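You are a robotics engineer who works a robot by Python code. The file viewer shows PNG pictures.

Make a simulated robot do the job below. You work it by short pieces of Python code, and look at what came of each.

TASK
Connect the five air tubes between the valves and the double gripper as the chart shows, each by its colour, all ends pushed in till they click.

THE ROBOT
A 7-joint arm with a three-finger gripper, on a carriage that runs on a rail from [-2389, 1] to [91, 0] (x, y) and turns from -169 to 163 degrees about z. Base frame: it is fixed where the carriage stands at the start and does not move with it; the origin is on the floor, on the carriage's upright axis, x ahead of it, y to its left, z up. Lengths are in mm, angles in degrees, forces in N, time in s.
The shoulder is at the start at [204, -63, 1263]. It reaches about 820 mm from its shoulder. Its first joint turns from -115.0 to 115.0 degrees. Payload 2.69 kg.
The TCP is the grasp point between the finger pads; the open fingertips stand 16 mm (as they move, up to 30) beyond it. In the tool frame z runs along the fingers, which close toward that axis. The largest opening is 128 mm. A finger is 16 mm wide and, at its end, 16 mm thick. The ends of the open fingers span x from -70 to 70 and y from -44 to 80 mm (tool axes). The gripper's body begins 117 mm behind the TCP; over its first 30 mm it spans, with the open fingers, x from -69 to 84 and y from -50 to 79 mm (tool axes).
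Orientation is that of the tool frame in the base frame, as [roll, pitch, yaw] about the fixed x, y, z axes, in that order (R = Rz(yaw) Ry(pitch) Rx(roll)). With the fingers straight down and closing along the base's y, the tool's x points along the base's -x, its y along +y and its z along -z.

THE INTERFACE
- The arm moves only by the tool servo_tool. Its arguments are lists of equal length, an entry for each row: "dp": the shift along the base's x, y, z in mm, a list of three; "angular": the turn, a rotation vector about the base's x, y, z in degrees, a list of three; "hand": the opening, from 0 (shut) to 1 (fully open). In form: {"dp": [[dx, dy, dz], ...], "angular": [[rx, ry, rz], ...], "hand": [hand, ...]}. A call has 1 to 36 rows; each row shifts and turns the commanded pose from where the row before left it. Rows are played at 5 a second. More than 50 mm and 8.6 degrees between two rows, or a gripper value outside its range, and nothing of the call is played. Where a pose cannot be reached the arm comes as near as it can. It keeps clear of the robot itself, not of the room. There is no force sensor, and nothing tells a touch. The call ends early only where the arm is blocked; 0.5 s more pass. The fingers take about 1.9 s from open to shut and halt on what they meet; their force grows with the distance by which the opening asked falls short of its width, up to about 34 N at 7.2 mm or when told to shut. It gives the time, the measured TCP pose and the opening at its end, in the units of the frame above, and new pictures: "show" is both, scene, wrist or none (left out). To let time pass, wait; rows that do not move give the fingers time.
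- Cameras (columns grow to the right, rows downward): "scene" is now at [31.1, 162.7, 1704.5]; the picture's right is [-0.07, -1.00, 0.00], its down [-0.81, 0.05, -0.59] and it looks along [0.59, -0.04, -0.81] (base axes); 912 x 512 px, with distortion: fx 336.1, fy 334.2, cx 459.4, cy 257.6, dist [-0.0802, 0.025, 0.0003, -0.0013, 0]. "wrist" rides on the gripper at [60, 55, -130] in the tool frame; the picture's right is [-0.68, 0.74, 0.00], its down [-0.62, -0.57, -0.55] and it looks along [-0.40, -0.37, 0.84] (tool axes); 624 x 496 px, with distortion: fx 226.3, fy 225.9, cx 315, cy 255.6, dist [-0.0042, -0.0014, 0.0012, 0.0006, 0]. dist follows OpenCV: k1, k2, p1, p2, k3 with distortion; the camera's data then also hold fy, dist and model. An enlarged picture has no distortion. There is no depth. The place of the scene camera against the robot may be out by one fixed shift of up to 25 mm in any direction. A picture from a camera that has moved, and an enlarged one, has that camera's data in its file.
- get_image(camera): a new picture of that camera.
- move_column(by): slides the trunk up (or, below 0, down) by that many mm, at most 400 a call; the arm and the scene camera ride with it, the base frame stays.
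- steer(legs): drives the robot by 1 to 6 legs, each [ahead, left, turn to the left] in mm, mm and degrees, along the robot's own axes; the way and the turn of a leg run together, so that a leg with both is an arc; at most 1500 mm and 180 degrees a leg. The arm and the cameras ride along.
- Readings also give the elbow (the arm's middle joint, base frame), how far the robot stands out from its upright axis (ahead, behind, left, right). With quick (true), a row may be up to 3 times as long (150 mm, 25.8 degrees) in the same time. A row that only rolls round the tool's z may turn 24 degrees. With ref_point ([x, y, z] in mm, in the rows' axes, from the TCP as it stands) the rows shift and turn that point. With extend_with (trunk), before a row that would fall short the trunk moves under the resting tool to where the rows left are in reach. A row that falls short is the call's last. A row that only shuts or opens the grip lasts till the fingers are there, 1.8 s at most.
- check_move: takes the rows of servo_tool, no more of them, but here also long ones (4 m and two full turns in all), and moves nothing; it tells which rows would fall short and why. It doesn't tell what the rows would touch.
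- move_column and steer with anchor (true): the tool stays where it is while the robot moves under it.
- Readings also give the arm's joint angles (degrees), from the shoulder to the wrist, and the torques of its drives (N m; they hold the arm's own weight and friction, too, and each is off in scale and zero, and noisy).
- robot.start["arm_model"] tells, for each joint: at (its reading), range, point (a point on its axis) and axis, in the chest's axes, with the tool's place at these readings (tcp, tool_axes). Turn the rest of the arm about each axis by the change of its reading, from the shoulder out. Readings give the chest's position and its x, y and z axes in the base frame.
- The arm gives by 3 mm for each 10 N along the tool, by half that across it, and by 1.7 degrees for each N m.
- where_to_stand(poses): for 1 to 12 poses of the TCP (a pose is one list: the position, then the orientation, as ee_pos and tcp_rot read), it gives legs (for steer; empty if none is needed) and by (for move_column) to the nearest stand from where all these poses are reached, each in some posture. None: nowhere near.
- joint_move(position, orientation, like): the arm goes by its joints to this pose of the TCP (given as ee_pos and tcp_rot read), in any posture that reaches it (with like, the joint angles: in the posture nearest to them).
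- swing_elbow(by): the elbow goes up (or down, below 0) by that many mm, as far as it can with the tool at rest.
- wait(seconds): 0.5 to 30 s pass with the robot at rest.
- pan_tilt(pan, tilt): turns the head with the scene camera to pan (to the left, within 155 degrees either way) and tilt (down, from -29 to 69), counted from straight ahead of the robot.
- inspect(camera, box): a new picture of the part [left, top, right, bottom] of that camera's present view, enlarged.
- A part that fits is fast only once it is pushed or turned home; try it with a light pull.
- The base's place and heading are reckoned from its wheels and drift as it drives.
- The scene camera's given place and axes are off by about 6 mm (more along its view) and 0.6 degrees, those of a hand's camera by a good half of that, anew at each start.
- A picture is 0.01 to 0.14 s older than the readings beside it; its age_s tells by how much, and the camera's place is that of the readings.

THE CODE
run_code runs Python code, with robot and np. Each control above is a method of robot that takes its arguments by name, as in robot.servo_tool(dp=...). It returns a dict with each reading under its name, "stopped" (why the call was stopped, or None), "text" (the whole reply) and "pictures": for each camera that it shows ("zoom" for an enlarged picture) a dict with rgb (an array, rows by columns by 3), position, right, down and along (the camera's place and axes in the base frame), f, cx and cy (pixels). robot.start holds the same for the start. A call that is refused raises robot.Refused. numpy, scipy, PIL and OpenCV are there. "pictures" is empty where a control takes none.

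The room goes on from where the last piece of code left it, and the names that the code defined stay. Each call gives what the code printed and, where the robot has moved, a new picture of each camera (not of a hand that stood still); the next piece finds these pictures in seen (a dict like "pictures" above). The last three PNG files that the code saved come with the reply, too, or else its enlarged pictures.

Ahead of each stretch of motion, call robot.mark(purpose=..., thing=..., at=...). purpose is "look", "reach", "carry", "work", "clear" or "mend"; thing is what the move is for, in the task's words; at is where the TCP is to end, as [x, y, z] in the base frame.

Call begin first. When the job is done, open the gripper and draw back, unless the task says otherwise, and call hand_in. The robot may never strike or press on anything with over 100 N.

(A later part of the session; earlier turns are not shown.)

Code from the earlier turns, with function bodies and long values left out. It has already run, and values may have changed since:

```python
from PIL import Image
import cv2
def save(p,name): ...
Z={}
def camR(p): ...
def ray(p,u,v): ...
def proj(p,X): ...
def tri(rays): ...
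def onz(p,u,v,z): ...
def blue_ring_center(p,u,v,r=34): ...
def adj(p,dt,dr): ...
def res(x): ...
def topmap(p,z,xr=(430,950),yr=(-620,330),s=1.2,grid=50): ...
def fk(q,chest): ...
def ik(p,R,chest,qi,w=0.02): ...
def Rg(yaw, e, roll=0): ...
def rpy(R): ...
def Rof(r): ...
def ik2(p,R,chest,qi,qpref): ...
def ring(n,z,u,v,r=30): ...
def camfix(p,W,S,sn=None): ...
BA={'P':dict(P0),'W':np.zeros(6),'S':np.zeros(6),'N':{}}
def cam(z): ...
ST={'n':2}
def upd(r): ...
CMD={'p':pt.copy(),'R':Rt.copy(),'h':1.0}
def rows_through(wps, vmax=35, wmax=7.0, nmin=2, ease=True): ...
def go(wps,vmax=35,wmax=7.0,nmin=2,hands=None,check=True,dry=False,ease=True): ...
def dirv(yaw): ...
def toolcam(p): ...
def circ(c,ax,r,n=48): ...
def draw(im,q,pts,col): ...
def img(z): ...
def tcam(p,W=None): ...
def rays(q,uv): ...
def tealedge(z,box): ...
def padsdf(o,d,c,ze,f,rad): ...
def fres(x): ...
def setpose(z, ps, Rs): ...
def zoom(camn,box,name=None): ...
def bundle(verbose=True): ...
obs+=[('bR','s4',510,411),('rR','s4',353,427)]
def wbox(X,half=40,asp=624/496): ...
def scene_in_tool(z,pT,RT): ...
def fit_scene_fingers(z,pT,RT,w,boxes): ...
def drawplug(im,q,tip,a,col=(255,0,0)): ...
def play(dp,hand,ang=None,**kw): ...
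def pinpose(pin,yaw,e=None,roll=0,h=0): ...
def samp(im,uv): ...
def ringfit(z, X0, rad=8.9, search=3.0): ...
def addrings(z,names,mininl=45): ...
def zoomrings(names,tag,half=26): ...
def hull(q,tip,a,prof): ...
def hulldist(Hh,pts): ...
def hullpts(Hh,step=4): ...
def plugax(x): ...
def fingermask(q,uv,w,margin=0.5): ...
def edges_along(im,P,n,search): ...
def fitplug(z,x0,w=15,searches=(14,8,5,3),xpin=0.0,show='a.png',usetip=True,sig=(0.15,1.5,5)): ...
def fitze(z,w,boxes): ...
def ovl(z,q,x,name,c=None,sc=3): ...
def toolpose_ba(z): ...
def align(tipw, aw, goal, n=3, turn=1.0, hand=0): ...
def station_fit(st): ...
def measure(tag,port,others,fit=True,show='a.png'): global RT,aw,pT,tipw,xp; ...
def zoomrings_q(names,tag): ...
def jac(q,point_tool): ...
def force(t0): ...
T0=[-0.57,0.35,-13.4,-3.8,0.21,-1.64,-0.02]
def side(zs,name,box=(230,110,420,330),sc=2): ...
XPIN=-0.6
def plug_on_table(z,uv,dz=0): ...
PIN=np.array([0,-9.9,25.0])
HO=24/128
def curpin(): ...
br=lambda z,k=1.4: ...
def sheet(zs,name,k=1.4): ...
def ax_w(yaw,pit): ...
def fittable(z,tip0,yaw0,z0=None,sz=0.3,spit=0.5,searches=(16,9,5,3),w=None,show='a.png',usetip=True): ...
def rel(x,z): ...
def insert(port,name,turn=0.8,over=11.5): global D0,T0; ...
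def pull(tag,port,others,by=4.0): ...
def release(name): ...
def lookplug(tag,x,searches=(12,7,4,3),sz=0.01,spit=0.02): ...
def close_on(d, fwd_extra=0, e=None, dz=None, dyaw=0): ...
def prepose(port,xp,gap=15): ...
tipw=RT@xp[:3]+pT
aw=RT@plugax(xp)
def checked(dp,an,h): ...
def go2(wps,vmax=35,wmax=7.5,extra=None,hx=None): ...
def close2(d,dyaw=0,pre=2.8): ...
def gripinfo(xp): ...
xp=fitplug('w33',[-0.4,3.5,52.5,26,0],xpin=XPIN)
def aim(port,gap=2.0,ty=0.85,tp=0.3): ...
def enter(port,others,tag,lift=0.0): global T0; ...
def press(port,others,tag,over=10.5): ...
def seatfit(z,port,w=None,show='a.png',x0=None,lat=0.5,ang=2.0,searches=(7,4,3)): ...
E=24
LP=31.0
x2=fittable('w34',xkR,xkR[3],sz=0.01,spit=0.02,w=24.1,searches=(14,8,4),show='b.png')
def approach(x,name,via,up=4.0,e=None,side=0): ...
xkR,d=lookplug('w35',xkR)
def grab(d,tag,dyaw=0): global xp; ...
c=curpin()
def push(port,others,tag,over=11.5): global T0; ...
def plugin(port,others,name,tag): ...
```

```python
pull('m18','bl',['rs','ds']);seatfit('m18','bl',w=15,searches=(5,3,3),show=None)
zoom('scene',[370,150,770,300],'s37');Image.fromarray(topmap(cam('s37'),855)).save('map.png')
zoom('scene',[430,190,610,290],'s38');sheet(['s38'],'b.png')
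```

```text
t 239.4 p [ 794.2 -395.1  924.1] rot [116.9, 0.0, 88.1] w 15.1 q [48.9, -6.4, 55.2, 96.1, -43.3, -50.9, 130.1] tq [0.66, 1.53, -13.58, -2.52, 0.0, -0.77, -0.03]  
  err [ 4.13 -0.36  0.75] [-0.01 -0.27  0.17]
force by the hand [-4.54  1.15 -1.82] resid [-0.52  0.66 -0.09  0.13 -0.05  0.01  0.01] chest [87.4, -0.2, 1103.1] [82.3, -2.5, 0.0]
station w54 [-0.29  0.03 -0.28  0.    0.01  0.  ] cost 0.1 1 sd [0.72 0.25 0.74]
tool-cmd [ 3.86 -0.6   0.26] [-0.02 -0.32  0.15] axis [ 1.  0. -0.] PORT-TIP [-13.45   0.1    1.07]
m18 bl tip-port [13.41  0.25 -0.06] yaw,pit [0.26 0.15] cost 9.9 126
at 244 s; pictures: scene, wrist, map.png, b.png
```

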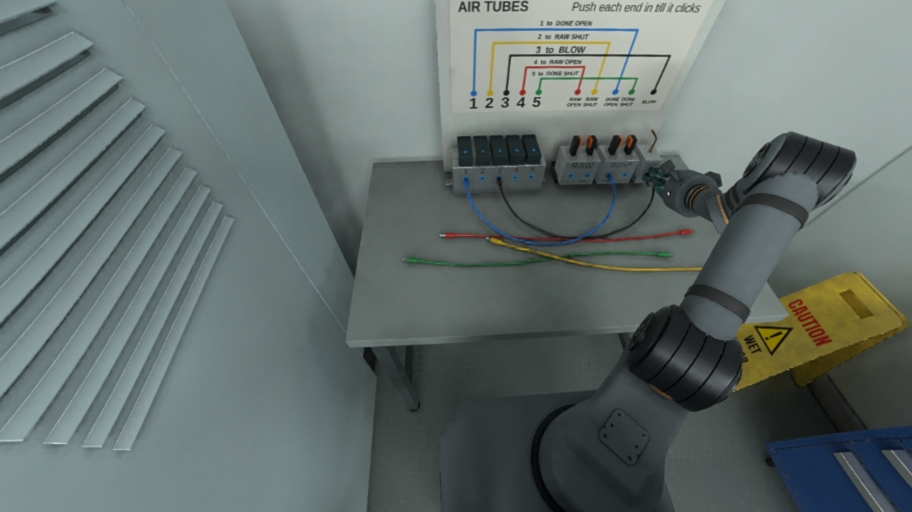

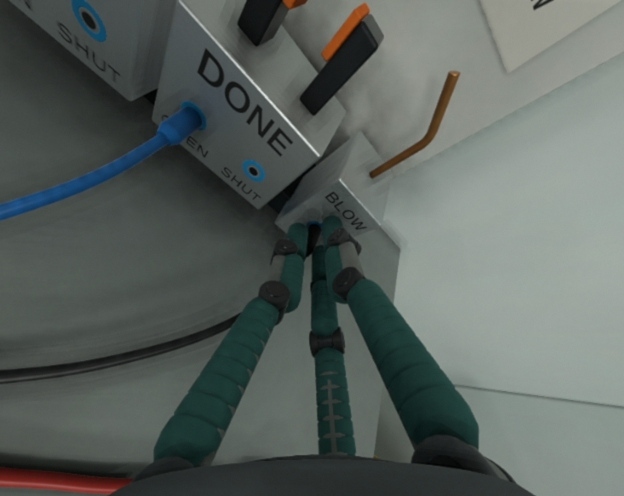

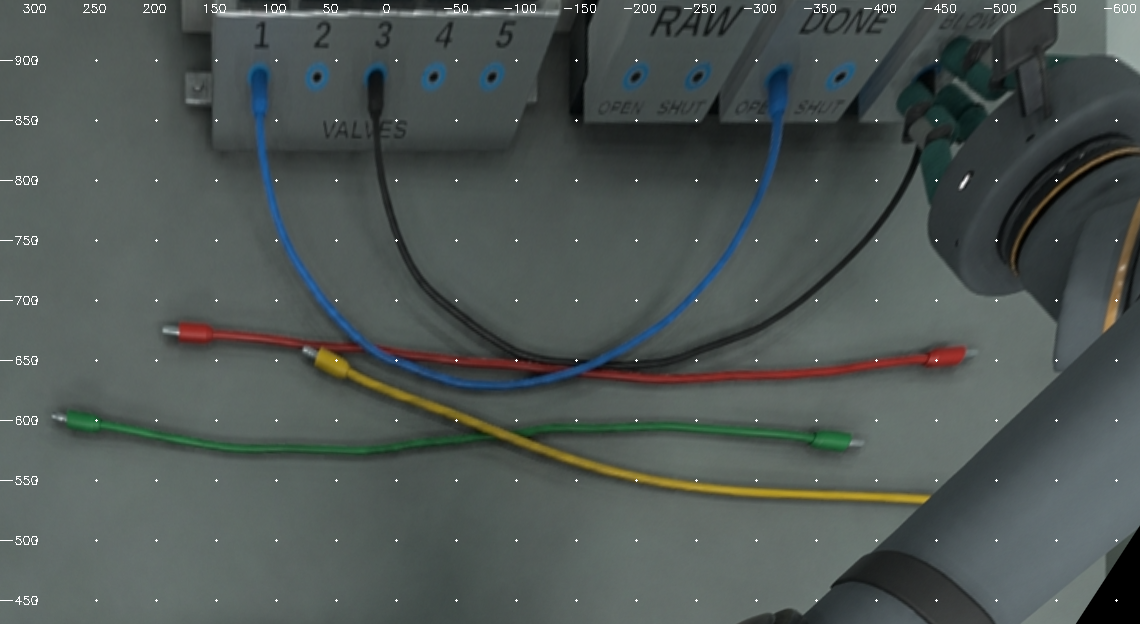

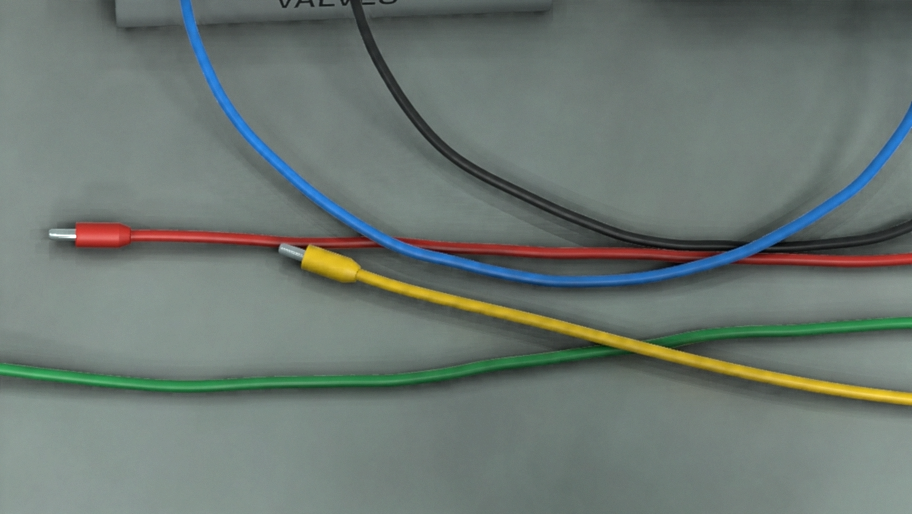

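```python
def sceneplug(tag,tip,yaw,show='b.png',rings=None):
    zoom('scene',[0,0,912,512],'sf');uv=proj(cam('sf'),[tip[0],tip[1],BA['zt']]);
    if rings:
        zoom('scene',[440,150,670,200],tag+'r')
        for n in rings:
            r=ringfit(tag+'r',BA['P'][n])
            if r is not None and r[2]>30: obs.append((n,tag+'r',*r[0]))
        station_fit(Z[tag+'r']['st'])
    zoom('scene',[uv[0]-40,uv[1]-22,uv[0]+40,uv[1]+23],tag)
    return fittable(tag,tip,yaw,sz=0.01,spit=0.02,searches=(25,14,8,4),show=show)
xr=sceneplug('s39',[674,195],88,rings=['v2','v4','v5','ro','rs','ds'])
release('black air tube, right end')
c=curpin()
via=[(c+[-24,0,34],0),([730,-230,975],25),([690,30,940],75)]
approach(xr,'red air tube, left end',via)
xr,d=lookplug('w37',xr)
```

```text
station s54 [ 0.01 -0.09 -0.01 -0.    0.   -0.01] cost 0.0 6 sd [0.81 0.77 0.81]
s39 tip [673.36 194.23 856.47] yaw,pit [85.34 -0.  ] cost 17.8 148
t 247.9 p [ 791.1 -397.   923.4] rot [117.2, -0.1, 88.0] w 24.5 q [49.0, -6.3, 55.1, 96.3, -43.8, -50.7, 130.3] tq [-0.08, -0.12, -15.69, -5.18, 0.46, -1.17, 0.03]  
  err [ 1.03 -2.26  0.05] [0.1  0.02 0.07]
t 252.1 p [669.7 146.1 880.4] rot [113.7, -0.2, 175.2] w 24.5 q [33.4, -29.5, 62.4, 100.6, -73.9, -79.3, 131.4] tq [-0.3, 0.25, -14.29, -2.41, 0.49, -1.18, 0.06]  
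  err [0.39 1.52 0.71] [ 0.32  0.17 -0.14]
w37 tip [674.18 194.1  856.47] yaw,pit [87.59  0.  ] cost 20.8 147
pinch point from hand pin: fwd -0.9 left -2.3 up -4.1 dyaw 2.3 tool-cmd [-0.15  0.83 -0.01]
at 252 s; pictures: scene, wrist, b.png, a.png
```

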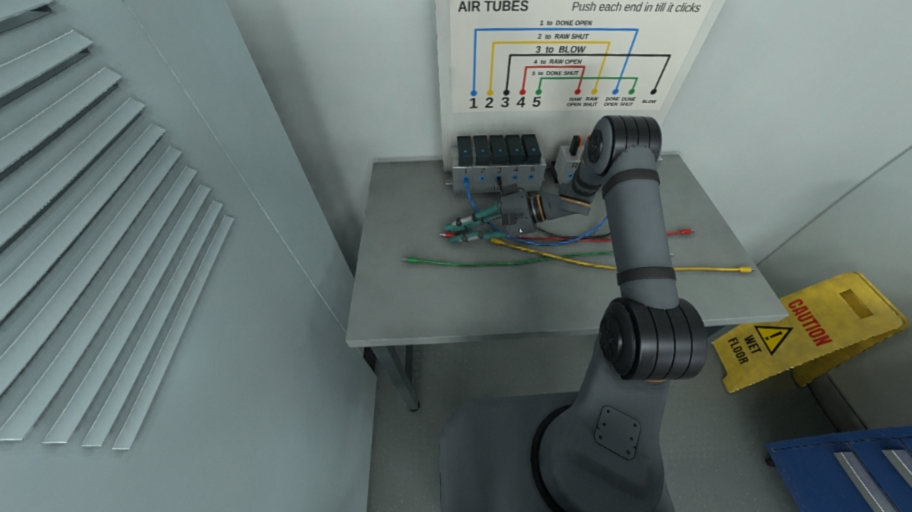

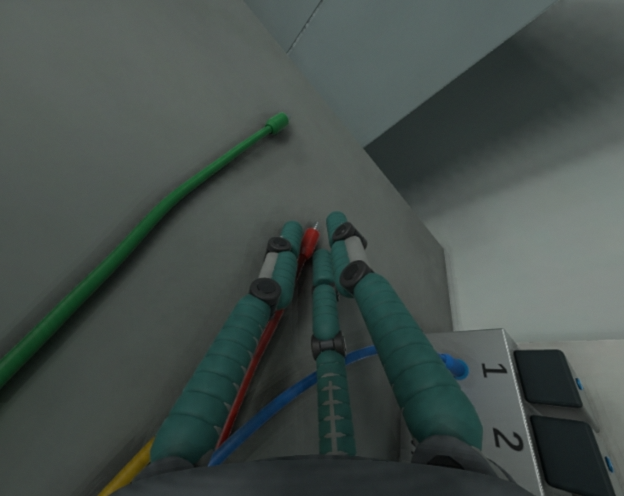

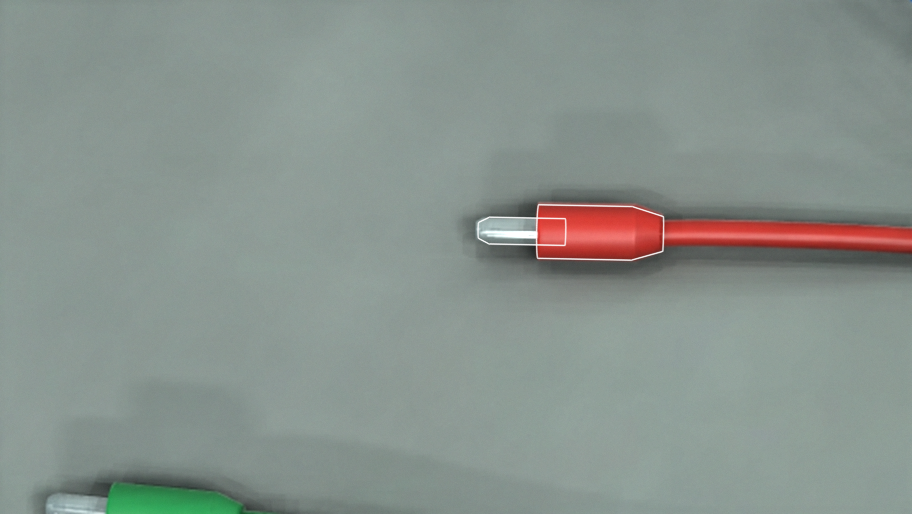

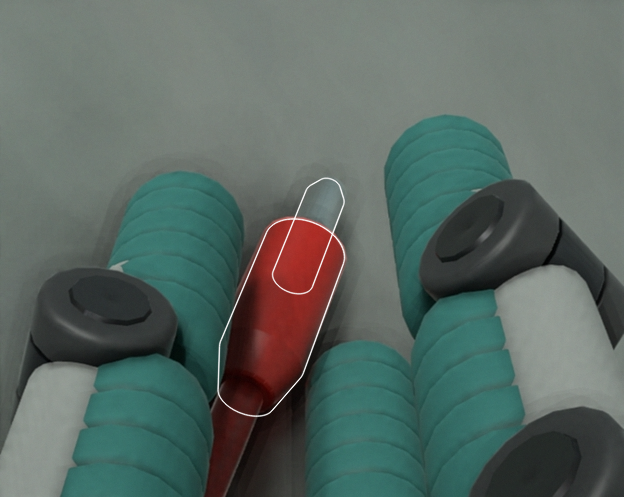

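```python
grab(d,'w38')
c=curpin()
robot.mark(purpose='carry',thing='red air tube, left end to valve 4',at=list(prepose('v4',xp,10)[0]))
go2([pinpose(c+[-8,0,35],85),pinpose([595,110,945],74),pinpose([595,20,970],48)],vmax=32)
zoom('scene',[370,150,770,330],'s40');Image.fromarray(topmap(cam('s40'),855)).save('map.png')
```

```text
t 258.0 p [673.2 143.  875.9] rot [113.5, 0.2, 175.3] w 14.7 q [33.2, -29.0, 63.7, 99.0, -74.1, -79.8, 131.3] tq [0.09, 0.22, -11.31, -1.36, -0.45, -0.01, -0.05]  
  err [ 1.69 -0.49  3.07] [ 0.48 -0.24 -0.04]
plug tip [ 0.68  3.65 53.51] pitch,yaw [25.88  2.29] sd [0.17 0.19 0.42 0.46 0.26] pin [-0.52 -9.46 26.5 ] len 30.0 cost 16.1 126
tip ahead of pinch 31.5 plug below finger axes 2.7 tip ahead of thumb 16.0
t 261.6 p [582.2   6.1 987.7] rot [113.9, -0.1, 138.1] w 14.7 q [71.3, -61.8, 29.8, 147.8, -36.8, -76.5, 113.8] tq [0.15, 0.0, -9.78, -2.13, 0.14, -1.47, -0.05]  
  err [-0.21  0.08 -1.51] [0.14 0.01 0.1 ]
at 262 s; pictures: scene, wrist, b.png, map.png
```

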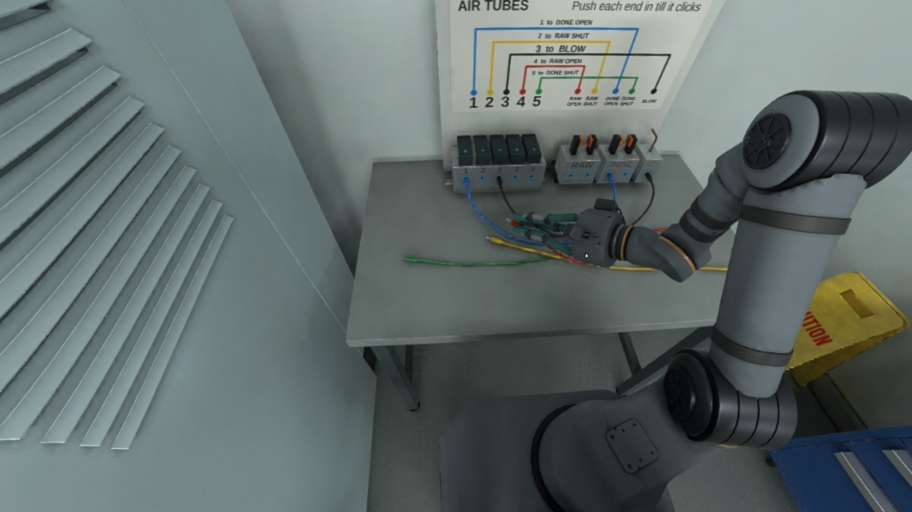

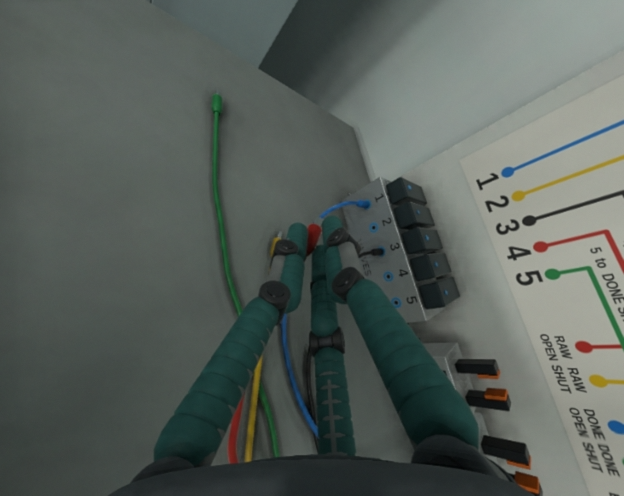

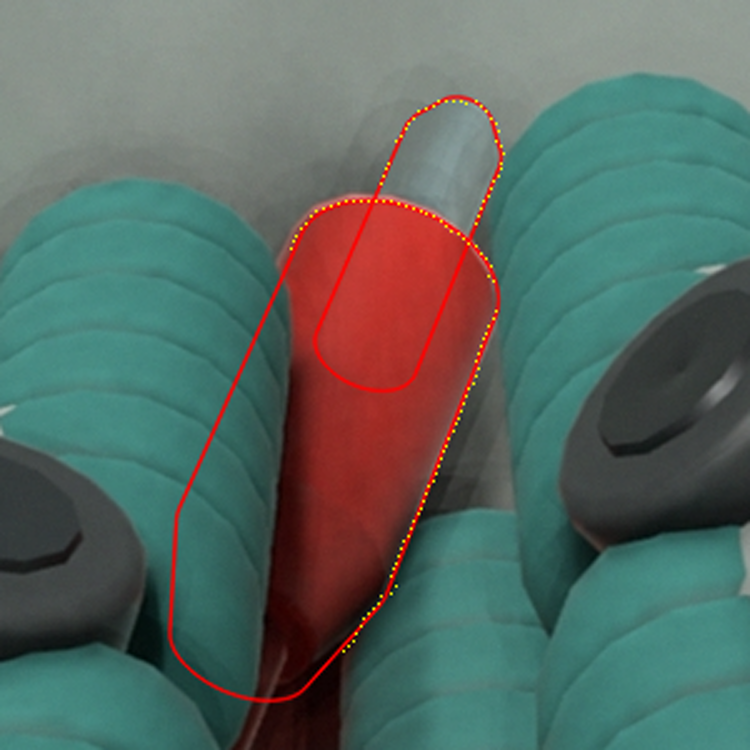

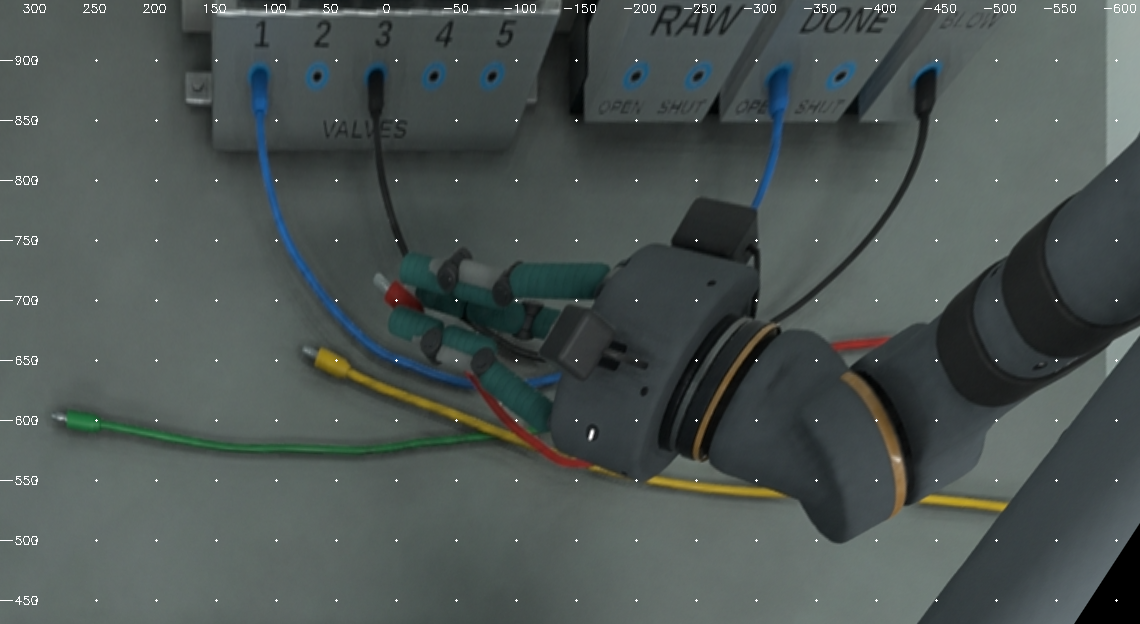

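```python
go2([pinpose([680,-12,958],14),pinpose([755,-16,918],1),prepose('v4',xp,10)],vmax=32)
measure('m19','v4',['v2','v4','v5']);gripinfo(xp)
```

```text
t 267.3 p [770.2 -16.9 922.5] rot [116.1, -0.2, 90.3] w 15.3 q [68.8, -90.8, 50.1, 113.9, 41.4, -57.6, 97.9] tq [0.24, 0.53, -14.44, -3.88, -0.3, -1.64, 0.02]  
  err [ 0.24  0.15 -1.  ] [0.2  0.22 0.3 ]
station w59 [-0.92 -0.09 -0.31  0.01  0.02 -0.01] cost 0.6 2 sd [0.26 0.28 0.27]
plug tip [ 0.6   3.5  54.29] pitch,yaw [26.16  2.18] sd [0.15 0.17 0.37 0.43 0.24] pin [ -0.58 -10.15  26.5 ] len 31.0 cost 11.3 131
tool-cmd [-0.87 -0.64 -1.09] [0.17 0.13 0.24] axis [1.   0.04 0.  ] PORT-TIP [10.29  0.44  1.68]
tip ahead of pinch 32.1 plug below finger axes 3.2 tip ahead of thumb 16.3
at 270 s; pictures: scene, wrist, a.png
```

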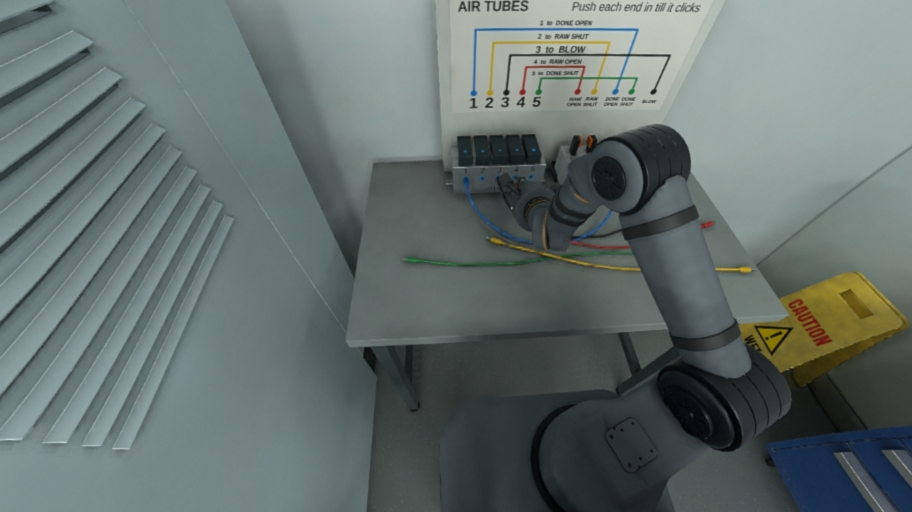

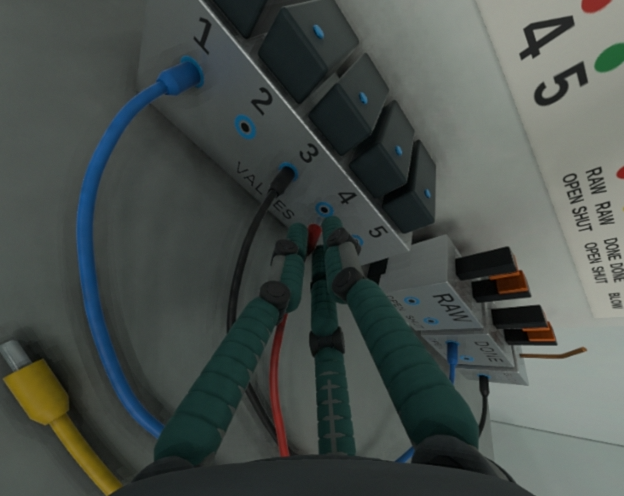

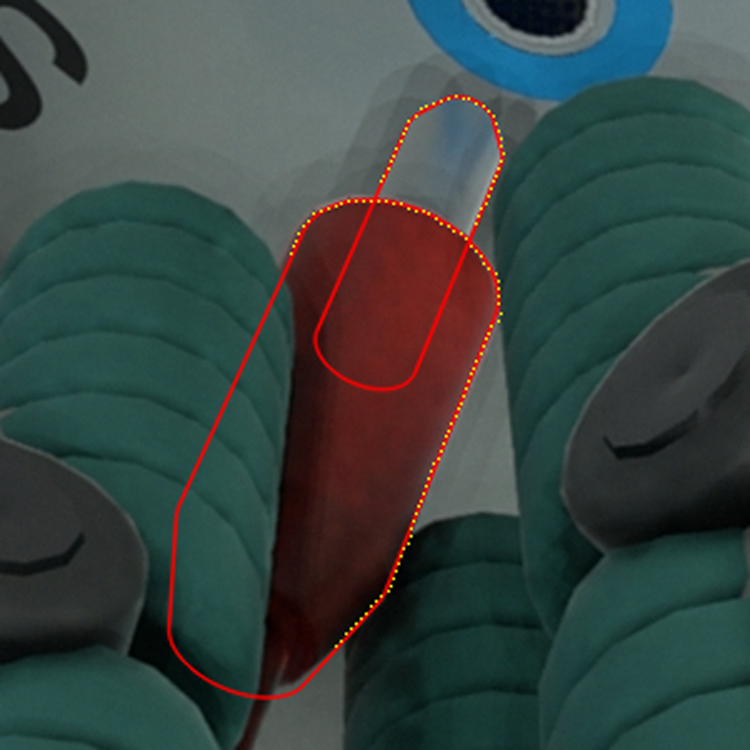

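```python
def finish(port,others,name,tag):
    x=plugin(port,others,name,tag)
    if x[0]-BA['P'][port][0]>13.0 and ST['r']['gripper_width']>13:
        pull(tag+'c',port,others,by=4.8);seatfit(tag+'c',port,w=15,searches=(5,3,3),show=None)
        side([tag+'a',tag+'b',tag+'c'],'a.png',box=(230,110,420,420))
        zoom('scene',[370,150,770,330],tag+'s');Image.fromarray(topmap(cam(tag+'s'),855)).save('map.png')
finish('v4',['v2','v5','ro','rs'],'red air tube, left end into valve 4','m20')
```

```text
t 271.8 p [778.2 -14.2 924.3] rot [116.1, -0.1, 88.0] w 14.7 q [66.4, -89.6, 50.2, 112.3, 45.8, -56.5, 95.4] tq [0.32, -0.31, -14.19, -4.03, -0.22, -1.82, 0.03]  
  err [-0.06  0.6  -0.91] [0.11 0.17 0.06]
station w60 [-0.15 -0.26  0.02  0.03  0.   -0.05] cost 0.4 3 sd [0.28 0.27 0.28]
plug tip [ 0.63  3.52 54.46] pitch,yaw [26.25  2.23] sd [0.15 0.17 0.37 0.43 0.24] pin [ -0.58 -10.26  26.5 ] len 31.2 cost 12.3 130
tool-cmd [-0.41  0.1  -0.92] [0.19 0.12 0.05] axis [1. 0. 0.] PORT-TIP [ 1.36 -0.6  -0.13]
tip ahead of pinch 32.2 plug below finger axes 3.4 tip ahead of thumb 16.6
t 279.1 p [794.2 -15.2 926.4] rot [117.1, -0.2, 88.2] w 14.7 q [63.7, -85.5, 50.7, 109.0, 44.1, -52.0, 92.6] tq [-0.27, 3.94, -16.57, -11.09, -0.65, -3.82, 0.0]  
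  err [-10.23   0.11   1.23] [0.24 1.16 0.26]
force by the hand [27.8  -0.48 -4.96] resid [-0.47  0.49 -0.28  0.22  0.03  0.39 -0.03] chest [81.9, -1.0, 1103.4] [81.9, -2.5, 0.0]
station w61 [-0.59 -0.05 -0.53  0.05  0.02 -0.06] cost 0.9 3 sd [0.27 0.26 0.27]
tool-cmd [-11.29  -0.1   -0.11] [0.25 1.18 0.2 ] axis [ 1.    0.01 -0.01] PORT-TIP [-13.53  -0.04   0.03]
m20b v4 tip-port [14.07  0.14 -0.06] yaw,pit [ 0.72 -0.48] cost 4.3 128
t 284.5 p [793.7 -15.2 926.3] rot [115.9, -0.3, 88.2] w 14.7 q [65.2, -87.3, 50.8, 110.0, 44.5, -54.9, 94.4] tq [1.25, -0.63, -14.23, -2.19, 0.24, -1.18, 0.04]  
  err [5.36 0.11 1.13] [ 0.3  -0.04  0.26]
force by the hand [-8.28 -1.17  2.56] resid [-0.01 -0.   -0.06 -0.06  0.08  0.23  0.02] chest [87.1, -0.0, 1104.0] [82.4, -2.5, 0.0]
station w62 [-0.04 -0.31 -0.25 -0.    0.    0.  ] cost 0.1 3 sd [0.27 0.26 0.27]
tool-cmd [ 4.17 -0.17 -0.12] [ 0.28 -0.08  0.28] axis [1.   0.01 0.01] PORT-TIP [-13.36  -0.06  -1.06]
m20c v4 tip-port [14.09  0.12 -0.07] yaw,pit [ 0.97 -0.69] cost 5.6 131
at 290 s; pictures: scene, wrist, a.png, map.png
```

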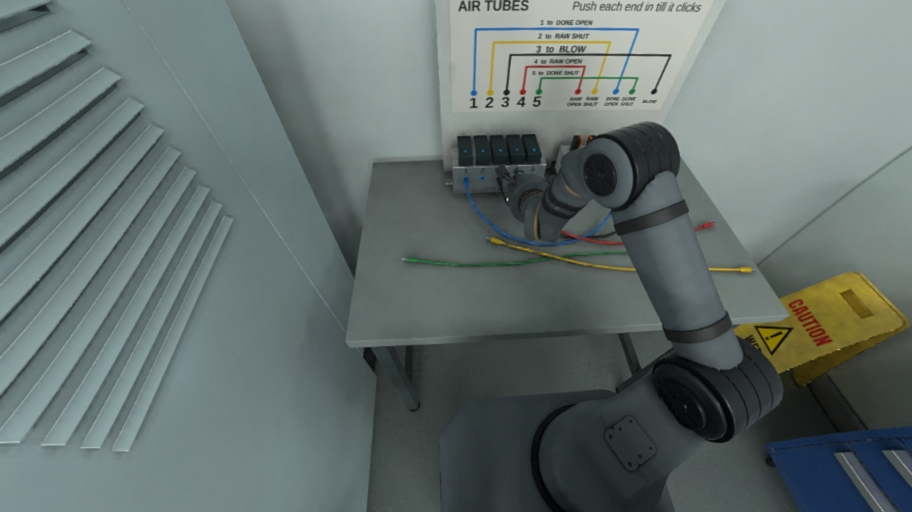

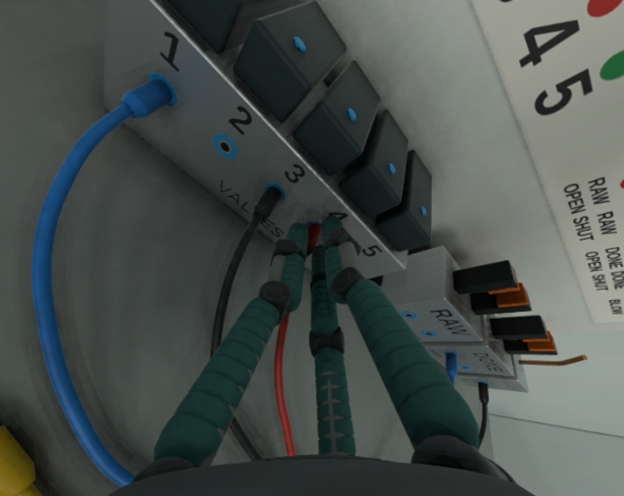

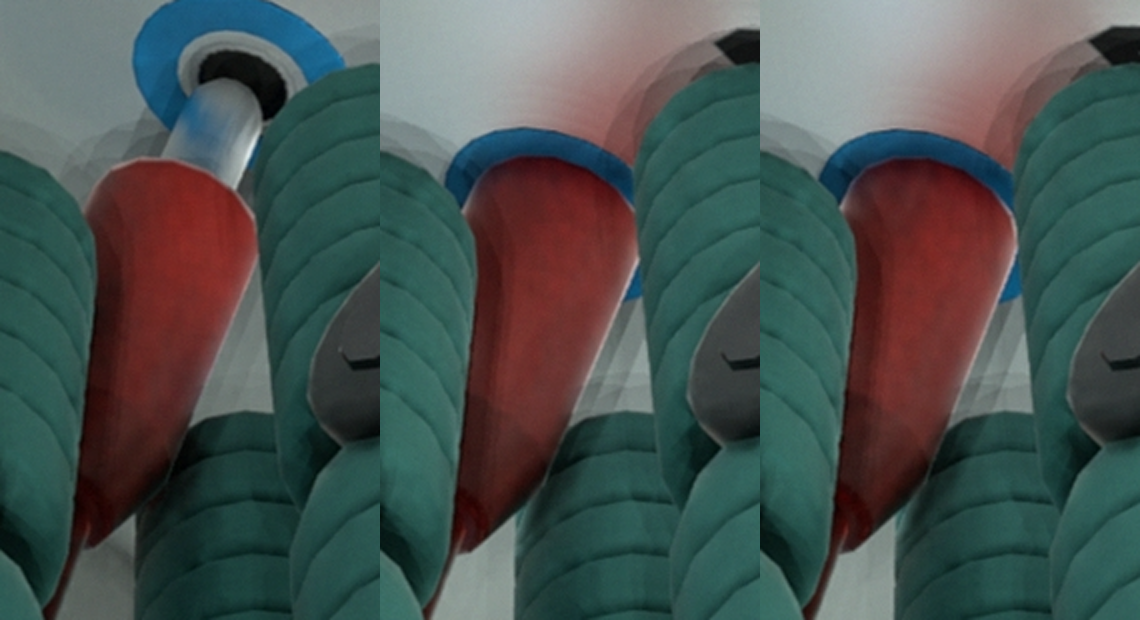

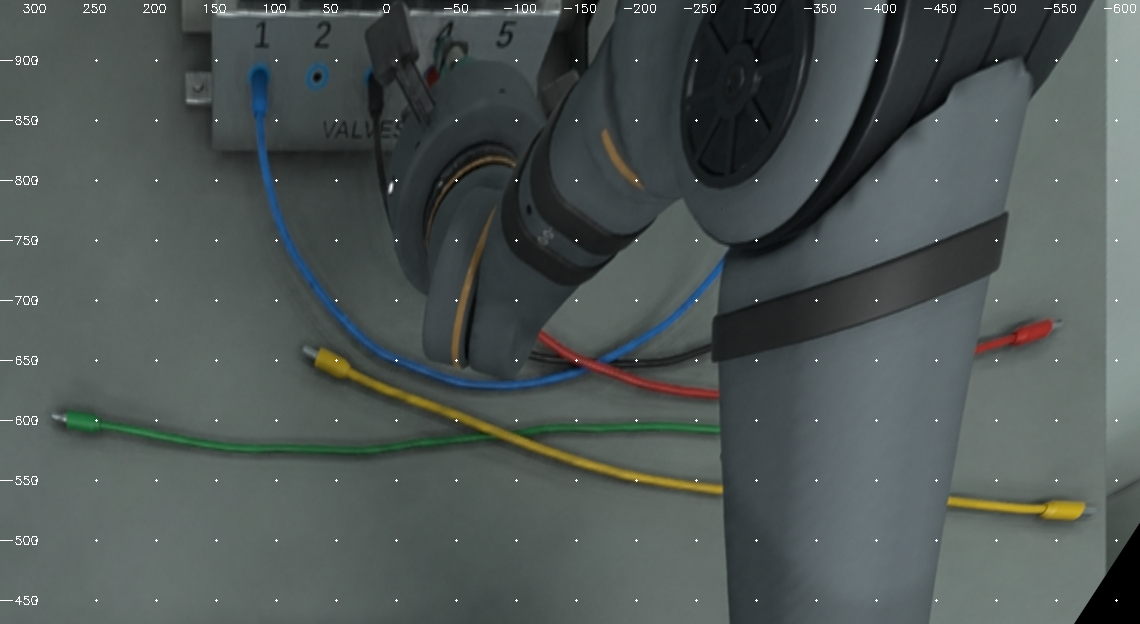

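```python
from skimage.morphology import skeletonize
```

```text
Traceback (most recent call last):
  File "code89", line 2, in <module>
    from skimage.morphology import skeletonize
ModuleNotFoundError: No module named 'skimage'
at 290 s; pictures: none, as the robot has not moved
```

```python
def colmask(z,col):
    im=cv2.GaussianBlur(np.asarray(Z[z]['rgb']).astype(float),(0,0),0.8);r,g,b=im[...,0],im[...,1],im[...,2];s=r+g+b+30
    if col=='blue': return ((b-r)/s>0.17)&((b-g)/s>0.07)
    if col=='red': return (r-g)/s>0.17
    if col=='yellow': return ((r-b)/s>0.2)&((g-b)/s>0.15)
    if col=='green': return ((g-r)/s>0.13)&((g-b)/s>0.09)
def ridge(z,col):
    m=colmask(z,col).astype(np.uint8);dt=cv2.distanceTransform(m,cv2.DIST_L2,5);mx=cv2.dilate(dt,np.ones((3,3)))
    v,u=np.nonzero((dt>=mx-0.3)&(dt>1.2));return np.stack([u,v],1).astype(float)
def trace3d(za,zb,col,zr=(851,915),step=12):
    from scipy.spatial import cKDTree
    A=ridge(za,col);B=cKDTree(ridge(zb,col));qa,qb=cam(za),cam(zb);out=[]
    o,D=rays(qa,A);zs=np.arange(*zr,0.5)
    for d_ in D:
        X=o+np.outer((zs-o[2])/d_[2],d_);dist,_=B.query(proj(qb,X));k=dist.argmin()
        if dist[k]<1.5 and 0<k<len(zs)-1: out.append(X[k])
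    out=np.array(out);keep=[]
    for X in out[np.argsort(-out[:,1])]:
        if not keep or np.linalg.norm(X-keep[-1])>step: keep.append(X)
    return np.array(keep)
zoom('wrist',[0,60,250,496],'w39');zoom('scene',[440,165,560,260],'s41')
print(trace3d('s41','w39','blue').round(0))
xy=sceneplug('s42',[657,77],60)
```

```text
[[821. 119. 904.]
 [807. 118. 904.]
 [794. 118. 902.]
 [810. 118. 904.]
 [794. 118. 902.]
 [811. 118. 904.]
 [796. 118. 902.]
 [784. 117. 901.]
 [770. 115. 900.]
 [758. 111. 896.]
 [746. 107. 894.]
 [736. 103. 890.]
 [726.  97. 886.]
 [716.  90. 882.]
 [707.  83. 878.]
 [829.  80. 904.]
 [704.  80. 878.]
 [829.  80. 900.]
 [703.  79. 878.]
 [828.  79. 900.]
 [703.  79. 878.]
 [830.  78. 898.]
 [702.  78. 878.]
 [829.  77. 898.]
 [701.  77. 877.]
 [826.  77. 913.]
 [701.  77. 876.]
 [830.  77. 909.]
 [701.  77. 877.]
 [829.  76. 898.]
 [846.  76. 894.]
 [700.  76. 877.]
 [855.  76. 885.]
 [831.  76. 909.]
 [830.  76. 896.]
 [854.  76. 887.]
 [700.  76. 876.]
 [847.  76. 894.]
 [700.  76. 876.]
 [829.  75. 898.]
 [863.  75. 878.]
 [699.  75. 876.]
 [875.  75. 864.]
 [829.  75. 898.]
 [699.  75. 876.]
 [836.  75. 905.]
 [873.  75. 866.]
 [832.  74. 894.]
 [830.  74. 910.]
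 [828.  74. 898.]
 [698.  74. 876.]
 [874.  74. 864.]
 [831.  74. 909.]
 [698.  74. 876.]
 [826.  74. 900.]
 [698.  73. 876.]
 [830.  73. 910.]
 [697.  73. 876.]
 [830.  73. 910.]
 [832.  73. 894.]
 [828.  73. 912.]
 [697.  73. 876.]
 [828.  72. 898.]
 [696.  72. 876.]
 [831.  72. 908.]
 [696.  72. 875.]
 [830.  72. 910.]
 [696.  72. 875.]
 [828.  72. 912.]
 [858.  71. 872.]
 [695.  71. 875.]
 [832.  71. 895.]
 [854.  71. 876.]
 [695.  71. 874.]
 [831.  71. 908.]
 [845.  70. 882.]
 [694.  70. 874.]
 [828.  70. 898.]
 [694.  70. 874.]
 [831.  70. 908.]
 [694.  69. 874.]
 [819.  69. 909.]
 [693.  69. 874.]
 [830.  69. 908.]
 [693.  69. 874.]
 [831.  68. 898.]
 [692.  68. 874.]
 [831.  68. 898.]
 [692.  68. 874.]
 [830.  68. 906.]
 [691.  67. 874.]
 [829.  67. 906.]
 [691.  67. 873.]
 [683.  58. 870.]
 [676.  49. 867.]
 [668.  39. 864.]
 [824.  37. 907.]
 [667.  36. 864.]
 [825.  35. 912.]
 [833.  35. 902.]
 [825.  35. 914.]
 [665.  34. 864.]
 [833.  34. 903.]
 [665.  33. 862.]
 [855.  30. 882.]
 [662.  30. 862.]
 [866.  28. 872.]
 [661.  28. 862.]
 [873.  27. 866.]
 [660.  27. 862.]
 [883.  24. 854.]
 [659.  24. 860.]
 [653.  13. 858.]]
s42 tip [657.85  77.82 856.47] yaw,pit [63.41  0.  ] cost 31.0 148
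at 294 s; pictures: b.png
```

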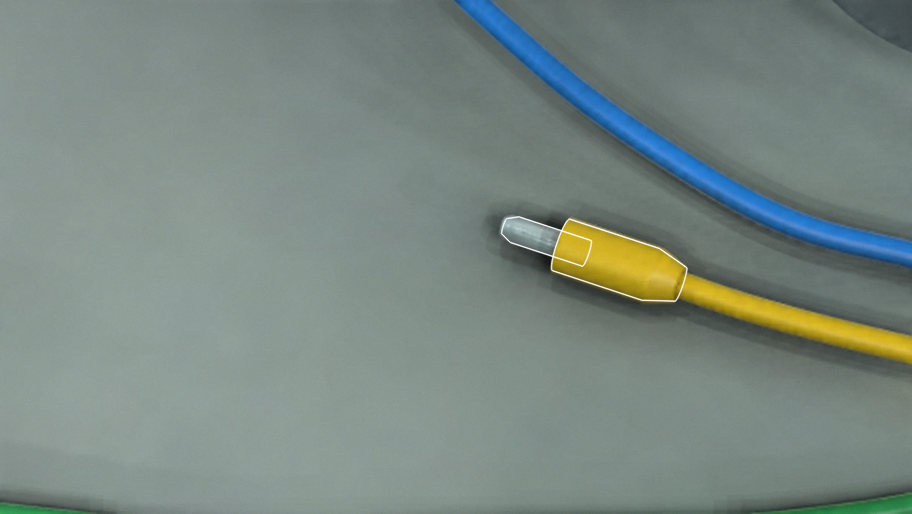

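```python
release('red air tube, left end')
c=curpin();E=26
approach(xy,'yellow air tube, left end',[(c+[-24,0,34],0),([700,25,935],38)],side=1.8)
xy,d=lookplug('w40',xy)
zoom('wrist',[380,200,624,400],'w41');sheet(['w41'],'b.png')
```

```text
t 295.0 p [789.3 -16.5 926.2] rot [115.8, 0.2, 87.8] w 24.0 q [65.2, -87.9, 50.8, 110.6, 46.0, -55.8, 94.0] tq [-0.47, 0.53, -14.79, -4.55, -0.3, -1.58, -0.05]  
  err [ 0.96 -1.19  1.03] [-0.2  -0.12 -0.14]
t 298.1 p [633.2  34.4 880.3] rot [115.9, -0.2, 153.3] w 23.8 q [76.4, -69.8, 58.5, 111.1, -55.1, -71.7, 121.1] tq [-0.15, -0.39, -13.94, -1.97, 0.31, -1.36, -0.02]  
  err [-1.05 -0.29 -0.03] [ 0.18  0.13 -0.11]
w40 tip [655.94  78.33 856.47] yaw,pit [65.43  0.  ] cost 21.4 147
pinch point from hand pin: fwd 0.2 left -1.4 up -3.2 dyaw 2.0 tool-cmd [-0.66 -0.37 -0.82]
at 298 s; pictures: scene, wrist, a.png, b.png
```

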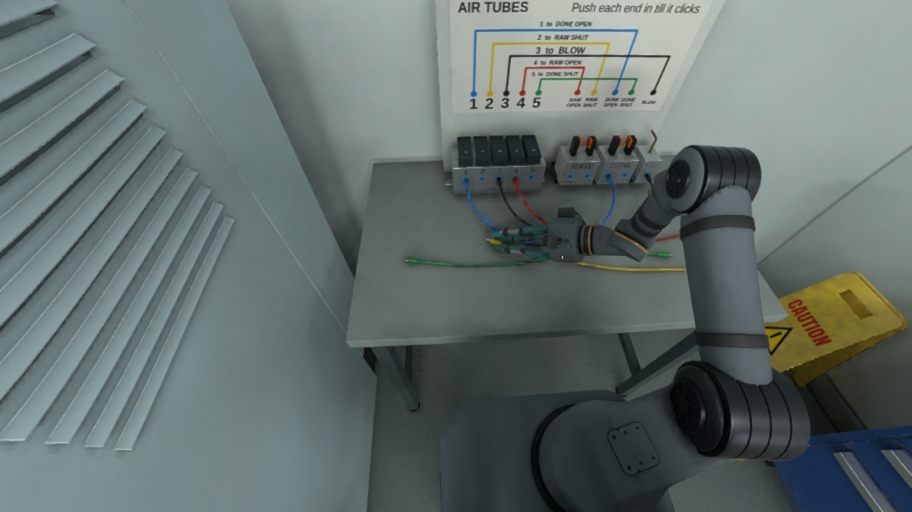

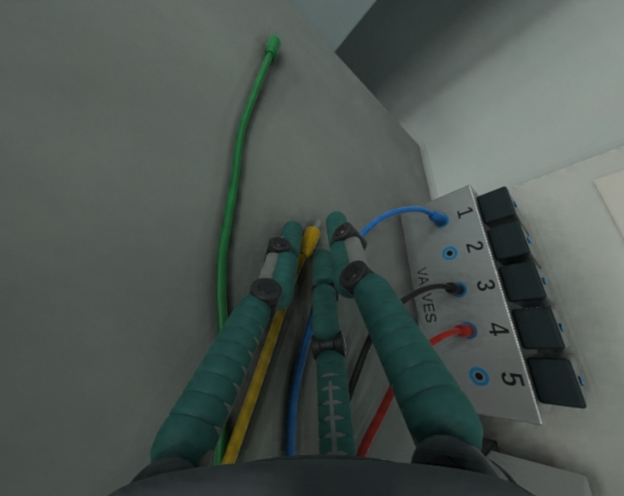

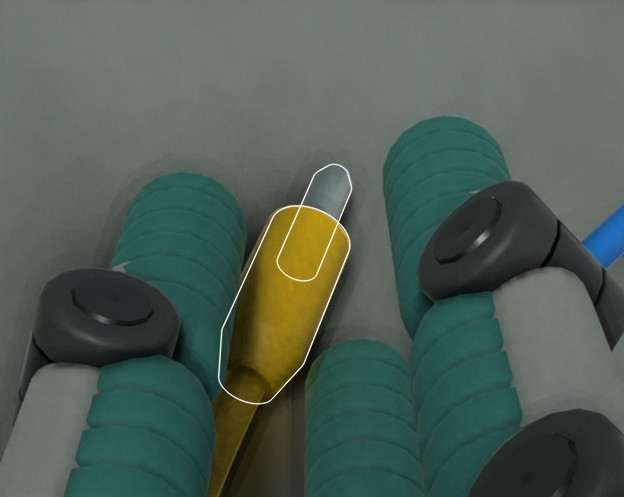

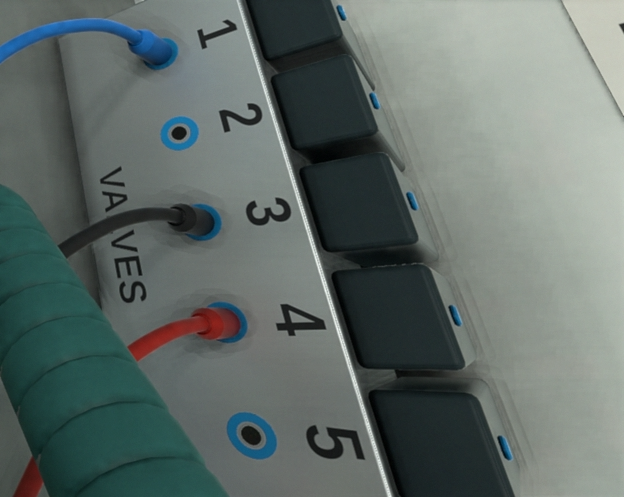

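```python
grab(d,'w42',dyaw=1)
c=curpin()
robot.mark(purpose='carry',thing='yellow air tube, left end to valve 2',at=list(prepose('v2',xp,10)[0]))
go2([pinpose(c+[0,2,36],62),pinpose([695,66,928],28),pinpose([758,73,914],3),prepose('v2',xp,10)],vmax=30)
measure('m21','v2',['v2','v5','ro','rs']);gripinfo(xp)
```

```text
t 304.0 p [635.8  33.6 876.5] rot [115.7, 0.0, 154.6] w 15.2 q [75.3, -68.2, 59.7, 109.2, -57.2, -72.1, 122.1] tq [-0.26, 0.31, -11.19, -1.53, 0.15, 0.15, 0.01]  
  err [-0.08 -0.52  2.17] [ 0.27 -0.13  0.19]
plug tip [ 0.65  4.09 53.37] pitch,yaw [27.17  2.15] sd [0.18 0.19 0.46 0.45 0.25] pin [-0.49 -9.7  26.5 ] len 30.2 cost 15.0 132
tip ahead of pinch 31.5 plug below finger axes 2.8 tip ahead of thumb 15.3
t 308.1 p [770.1  72.2 923.8] rot [117.5, -0.4, 90.2] w 15.2 q [60.4, -95.0, 50.4, 108.0, 58.7, -53.4, 87.4] tq [0.26, -0.2, -14.38, -4.22, -0.55, -1.79, 0.06]  
  err [-0.21 -0.67 -0.35] [0.4  0.33 0.2 ]
station w66 [-0.16 -0.64  0.65 -0.05 -0.01 -0.03] cost 0.8 4 sd [0.36 0.15 0.34]
plug tip [ 0.87  4.54 53.06] pitch,yaw [28.69  2.69] sd [0.15 0.17 0.38 0.44 0.24] pin [ -0.55 -10.    26.5 ] len 30.3 cost 19.6 136
tool-cmd [-1.56 -2.63  0.12] [0.22 0.19 0.17] axis [1.   0.05 0.02] PORT-TIP [11.7   2.18 -0.5 ]
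tip ahead of pinch 31.4 plug below finger axes 3.1 tip ahead of thumb 14.5
at 312 s; pictures: scene, wrist, b.png, a.png
```

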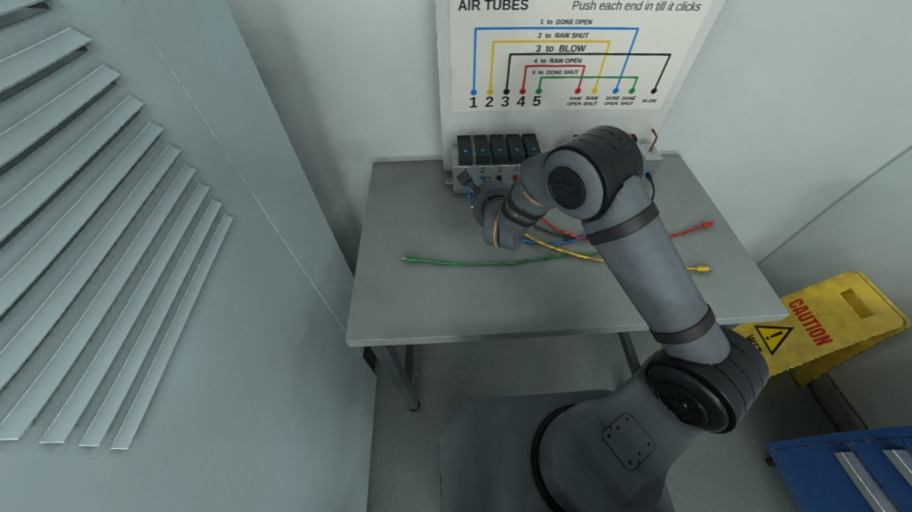

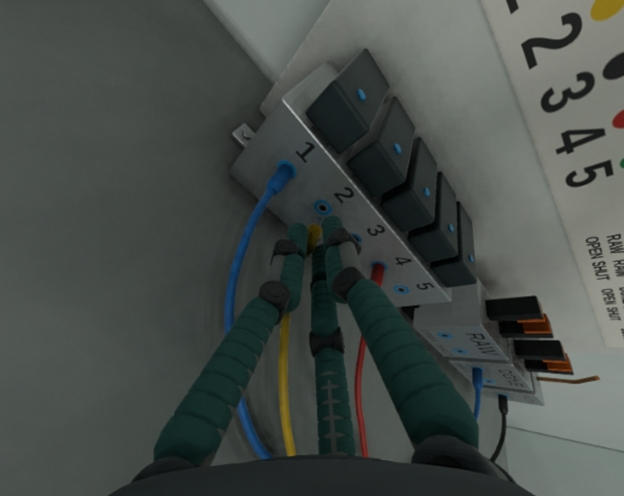

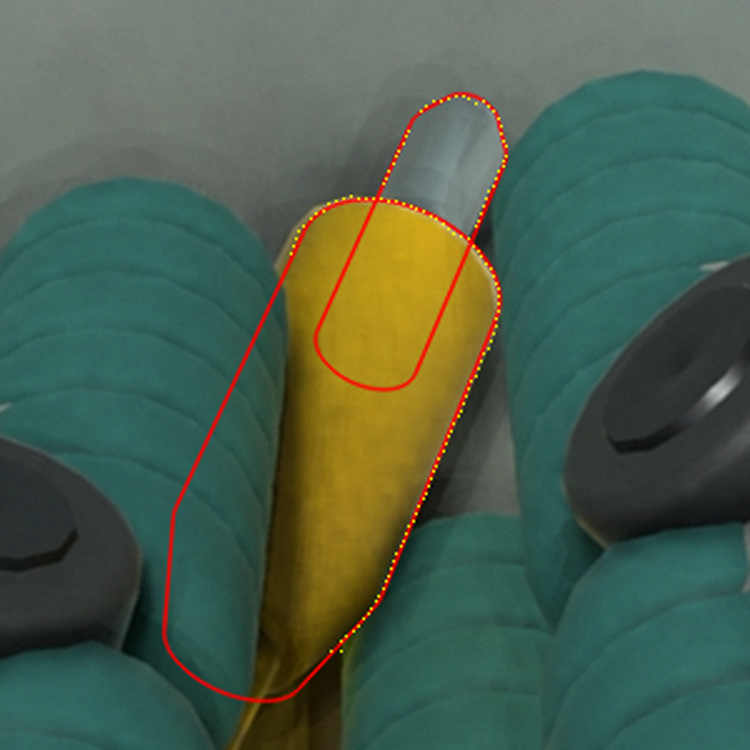

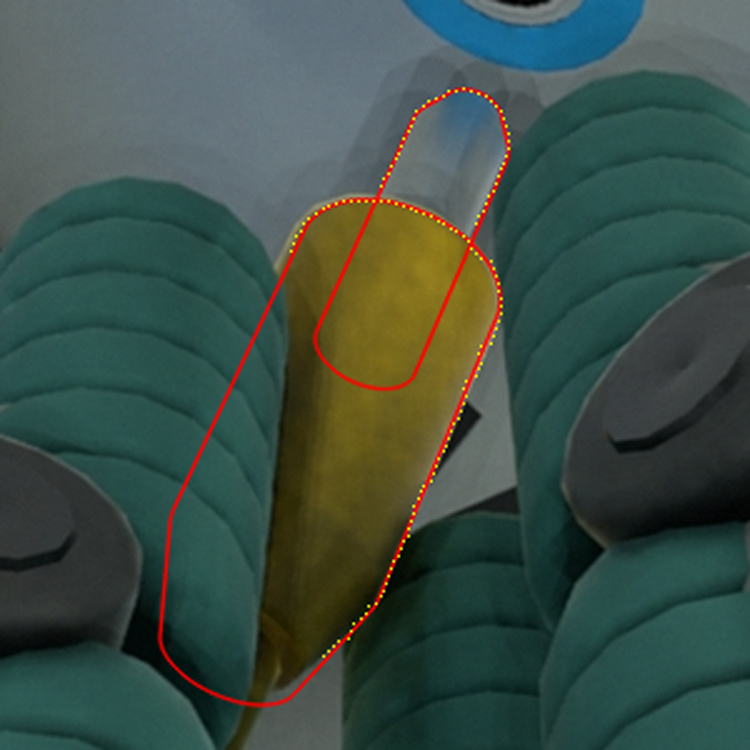

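```python
finish('v2',['v5','ro','rs'],'yellow air tube, left end into valve 2','m22')
```

```text
t 313.1 p [778.8  75.8 923.9] rot [117.4, 0.0, 87.8] w 15.2 q [56.9, -92.6, 51.3, 105.6, 63.9, -53.2, 84.2] tq [0.13, -0.5, -15.27, -4.43, -0.54, -1.73, 0.02]  
  err [-1.35 -1.33 -0.09] [ 0.   -0.17  0.23]
station w67 [ 0.1  -0.01  0.2  -0.   -0.   -0.  ] cost 0.0 3 sd [0.5  0.41 0.49]
plug tip [ 0.83  4.5  53.27] pitch,yaw [28.65  2.65] sd [0.15 0.17 0.36 0.45 0.24] pin [ -0.58 -10.12  26.5 ] len 30.5 cost 20.4 135
tool-cmd [-1.51 -1.73 -0.21] [-0.02 -0.17  0.28] axis [1.   0.01 0.02] PORT-TIP [ 1.65 -0.85  0.15]
tip ahead of pinch 31.5 plug below finger axes 3.2 tip ahead of thumb 14.7
t 319.2 p [793.7  76.6 926.4] rot [118.3, 0.2, 87.4] w 15.2 q [53.6, -87.9, 51.6, 102.5, 64.6, -49.6, 79.9] tq [-0.32, 4.14, -15.91, -11.81, -2.22, -3.6, 0.07]  
  err [-12.9    0.1    1.71] [-0.16  0.73 -0.17]
force by the hand [34.19  4.1  -9.26] resid [-0.19  0.19 -0.11  0.05  0.16  0.17  0.02] chest [80.7, -0.1, 1099.7] [84.1, 0.4, 0.1]
station w68 [-0.38 -0.51 -0.55  0.04  0.01 -0.02] cost 0.6 3 sd [0.48 0.43 0.5 ]
tool-cmd [-13.04  -0.74   0.86] [-0.07  0.79 -0.27] axis [ 1. -0.  0.] PORT-TIP [-12.91  -0.71  -0.79]
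m22b v2 tip-port [13.99  0.07  0.01] yaw,pit [-0.17  0.11] cost 8.9 124
t 323.9 p [793.2  76.7 924.6] rot [117.2, 0.1, 87.5] w 15.2 q [55.1, -90.0, 51.8, 103.4, 64.3, -52.2, 82.3] tq [-1.29, -1.7, -13.89, -2.86, -0.39, -0.77, 0.03]  
  err [ 4.44  0.2  -0.09] [-0.11 -0.37 -0.07]
force by the hand [-3.69  1.25 -1.75] resid [-0.3   0.28 -0.12  0.16  0.1   0.02  0.  ] chest [86.4, 0.3, 1102.0] [88.0, -3.1, 0.2]
station w69 [-0.12 -0.63  0.38 -0.02 -0.    0.01] cost 0.5 3 sd [0.48 0.43 0.5 ]
tool-cmd [ 4.22 -0.87  0.18] [-0.05 -0.39 -0.18] axis [1.   0.   0.03] PORT-TIP [-12.76  -0.67  -1.13]
m22c v2 tip-port [13.82  0.06  0.02] yaw,pit [-0.22  0.15] cost 9.2 125
at 328 s; pictures: scene, wrist, a.png, map.png
```

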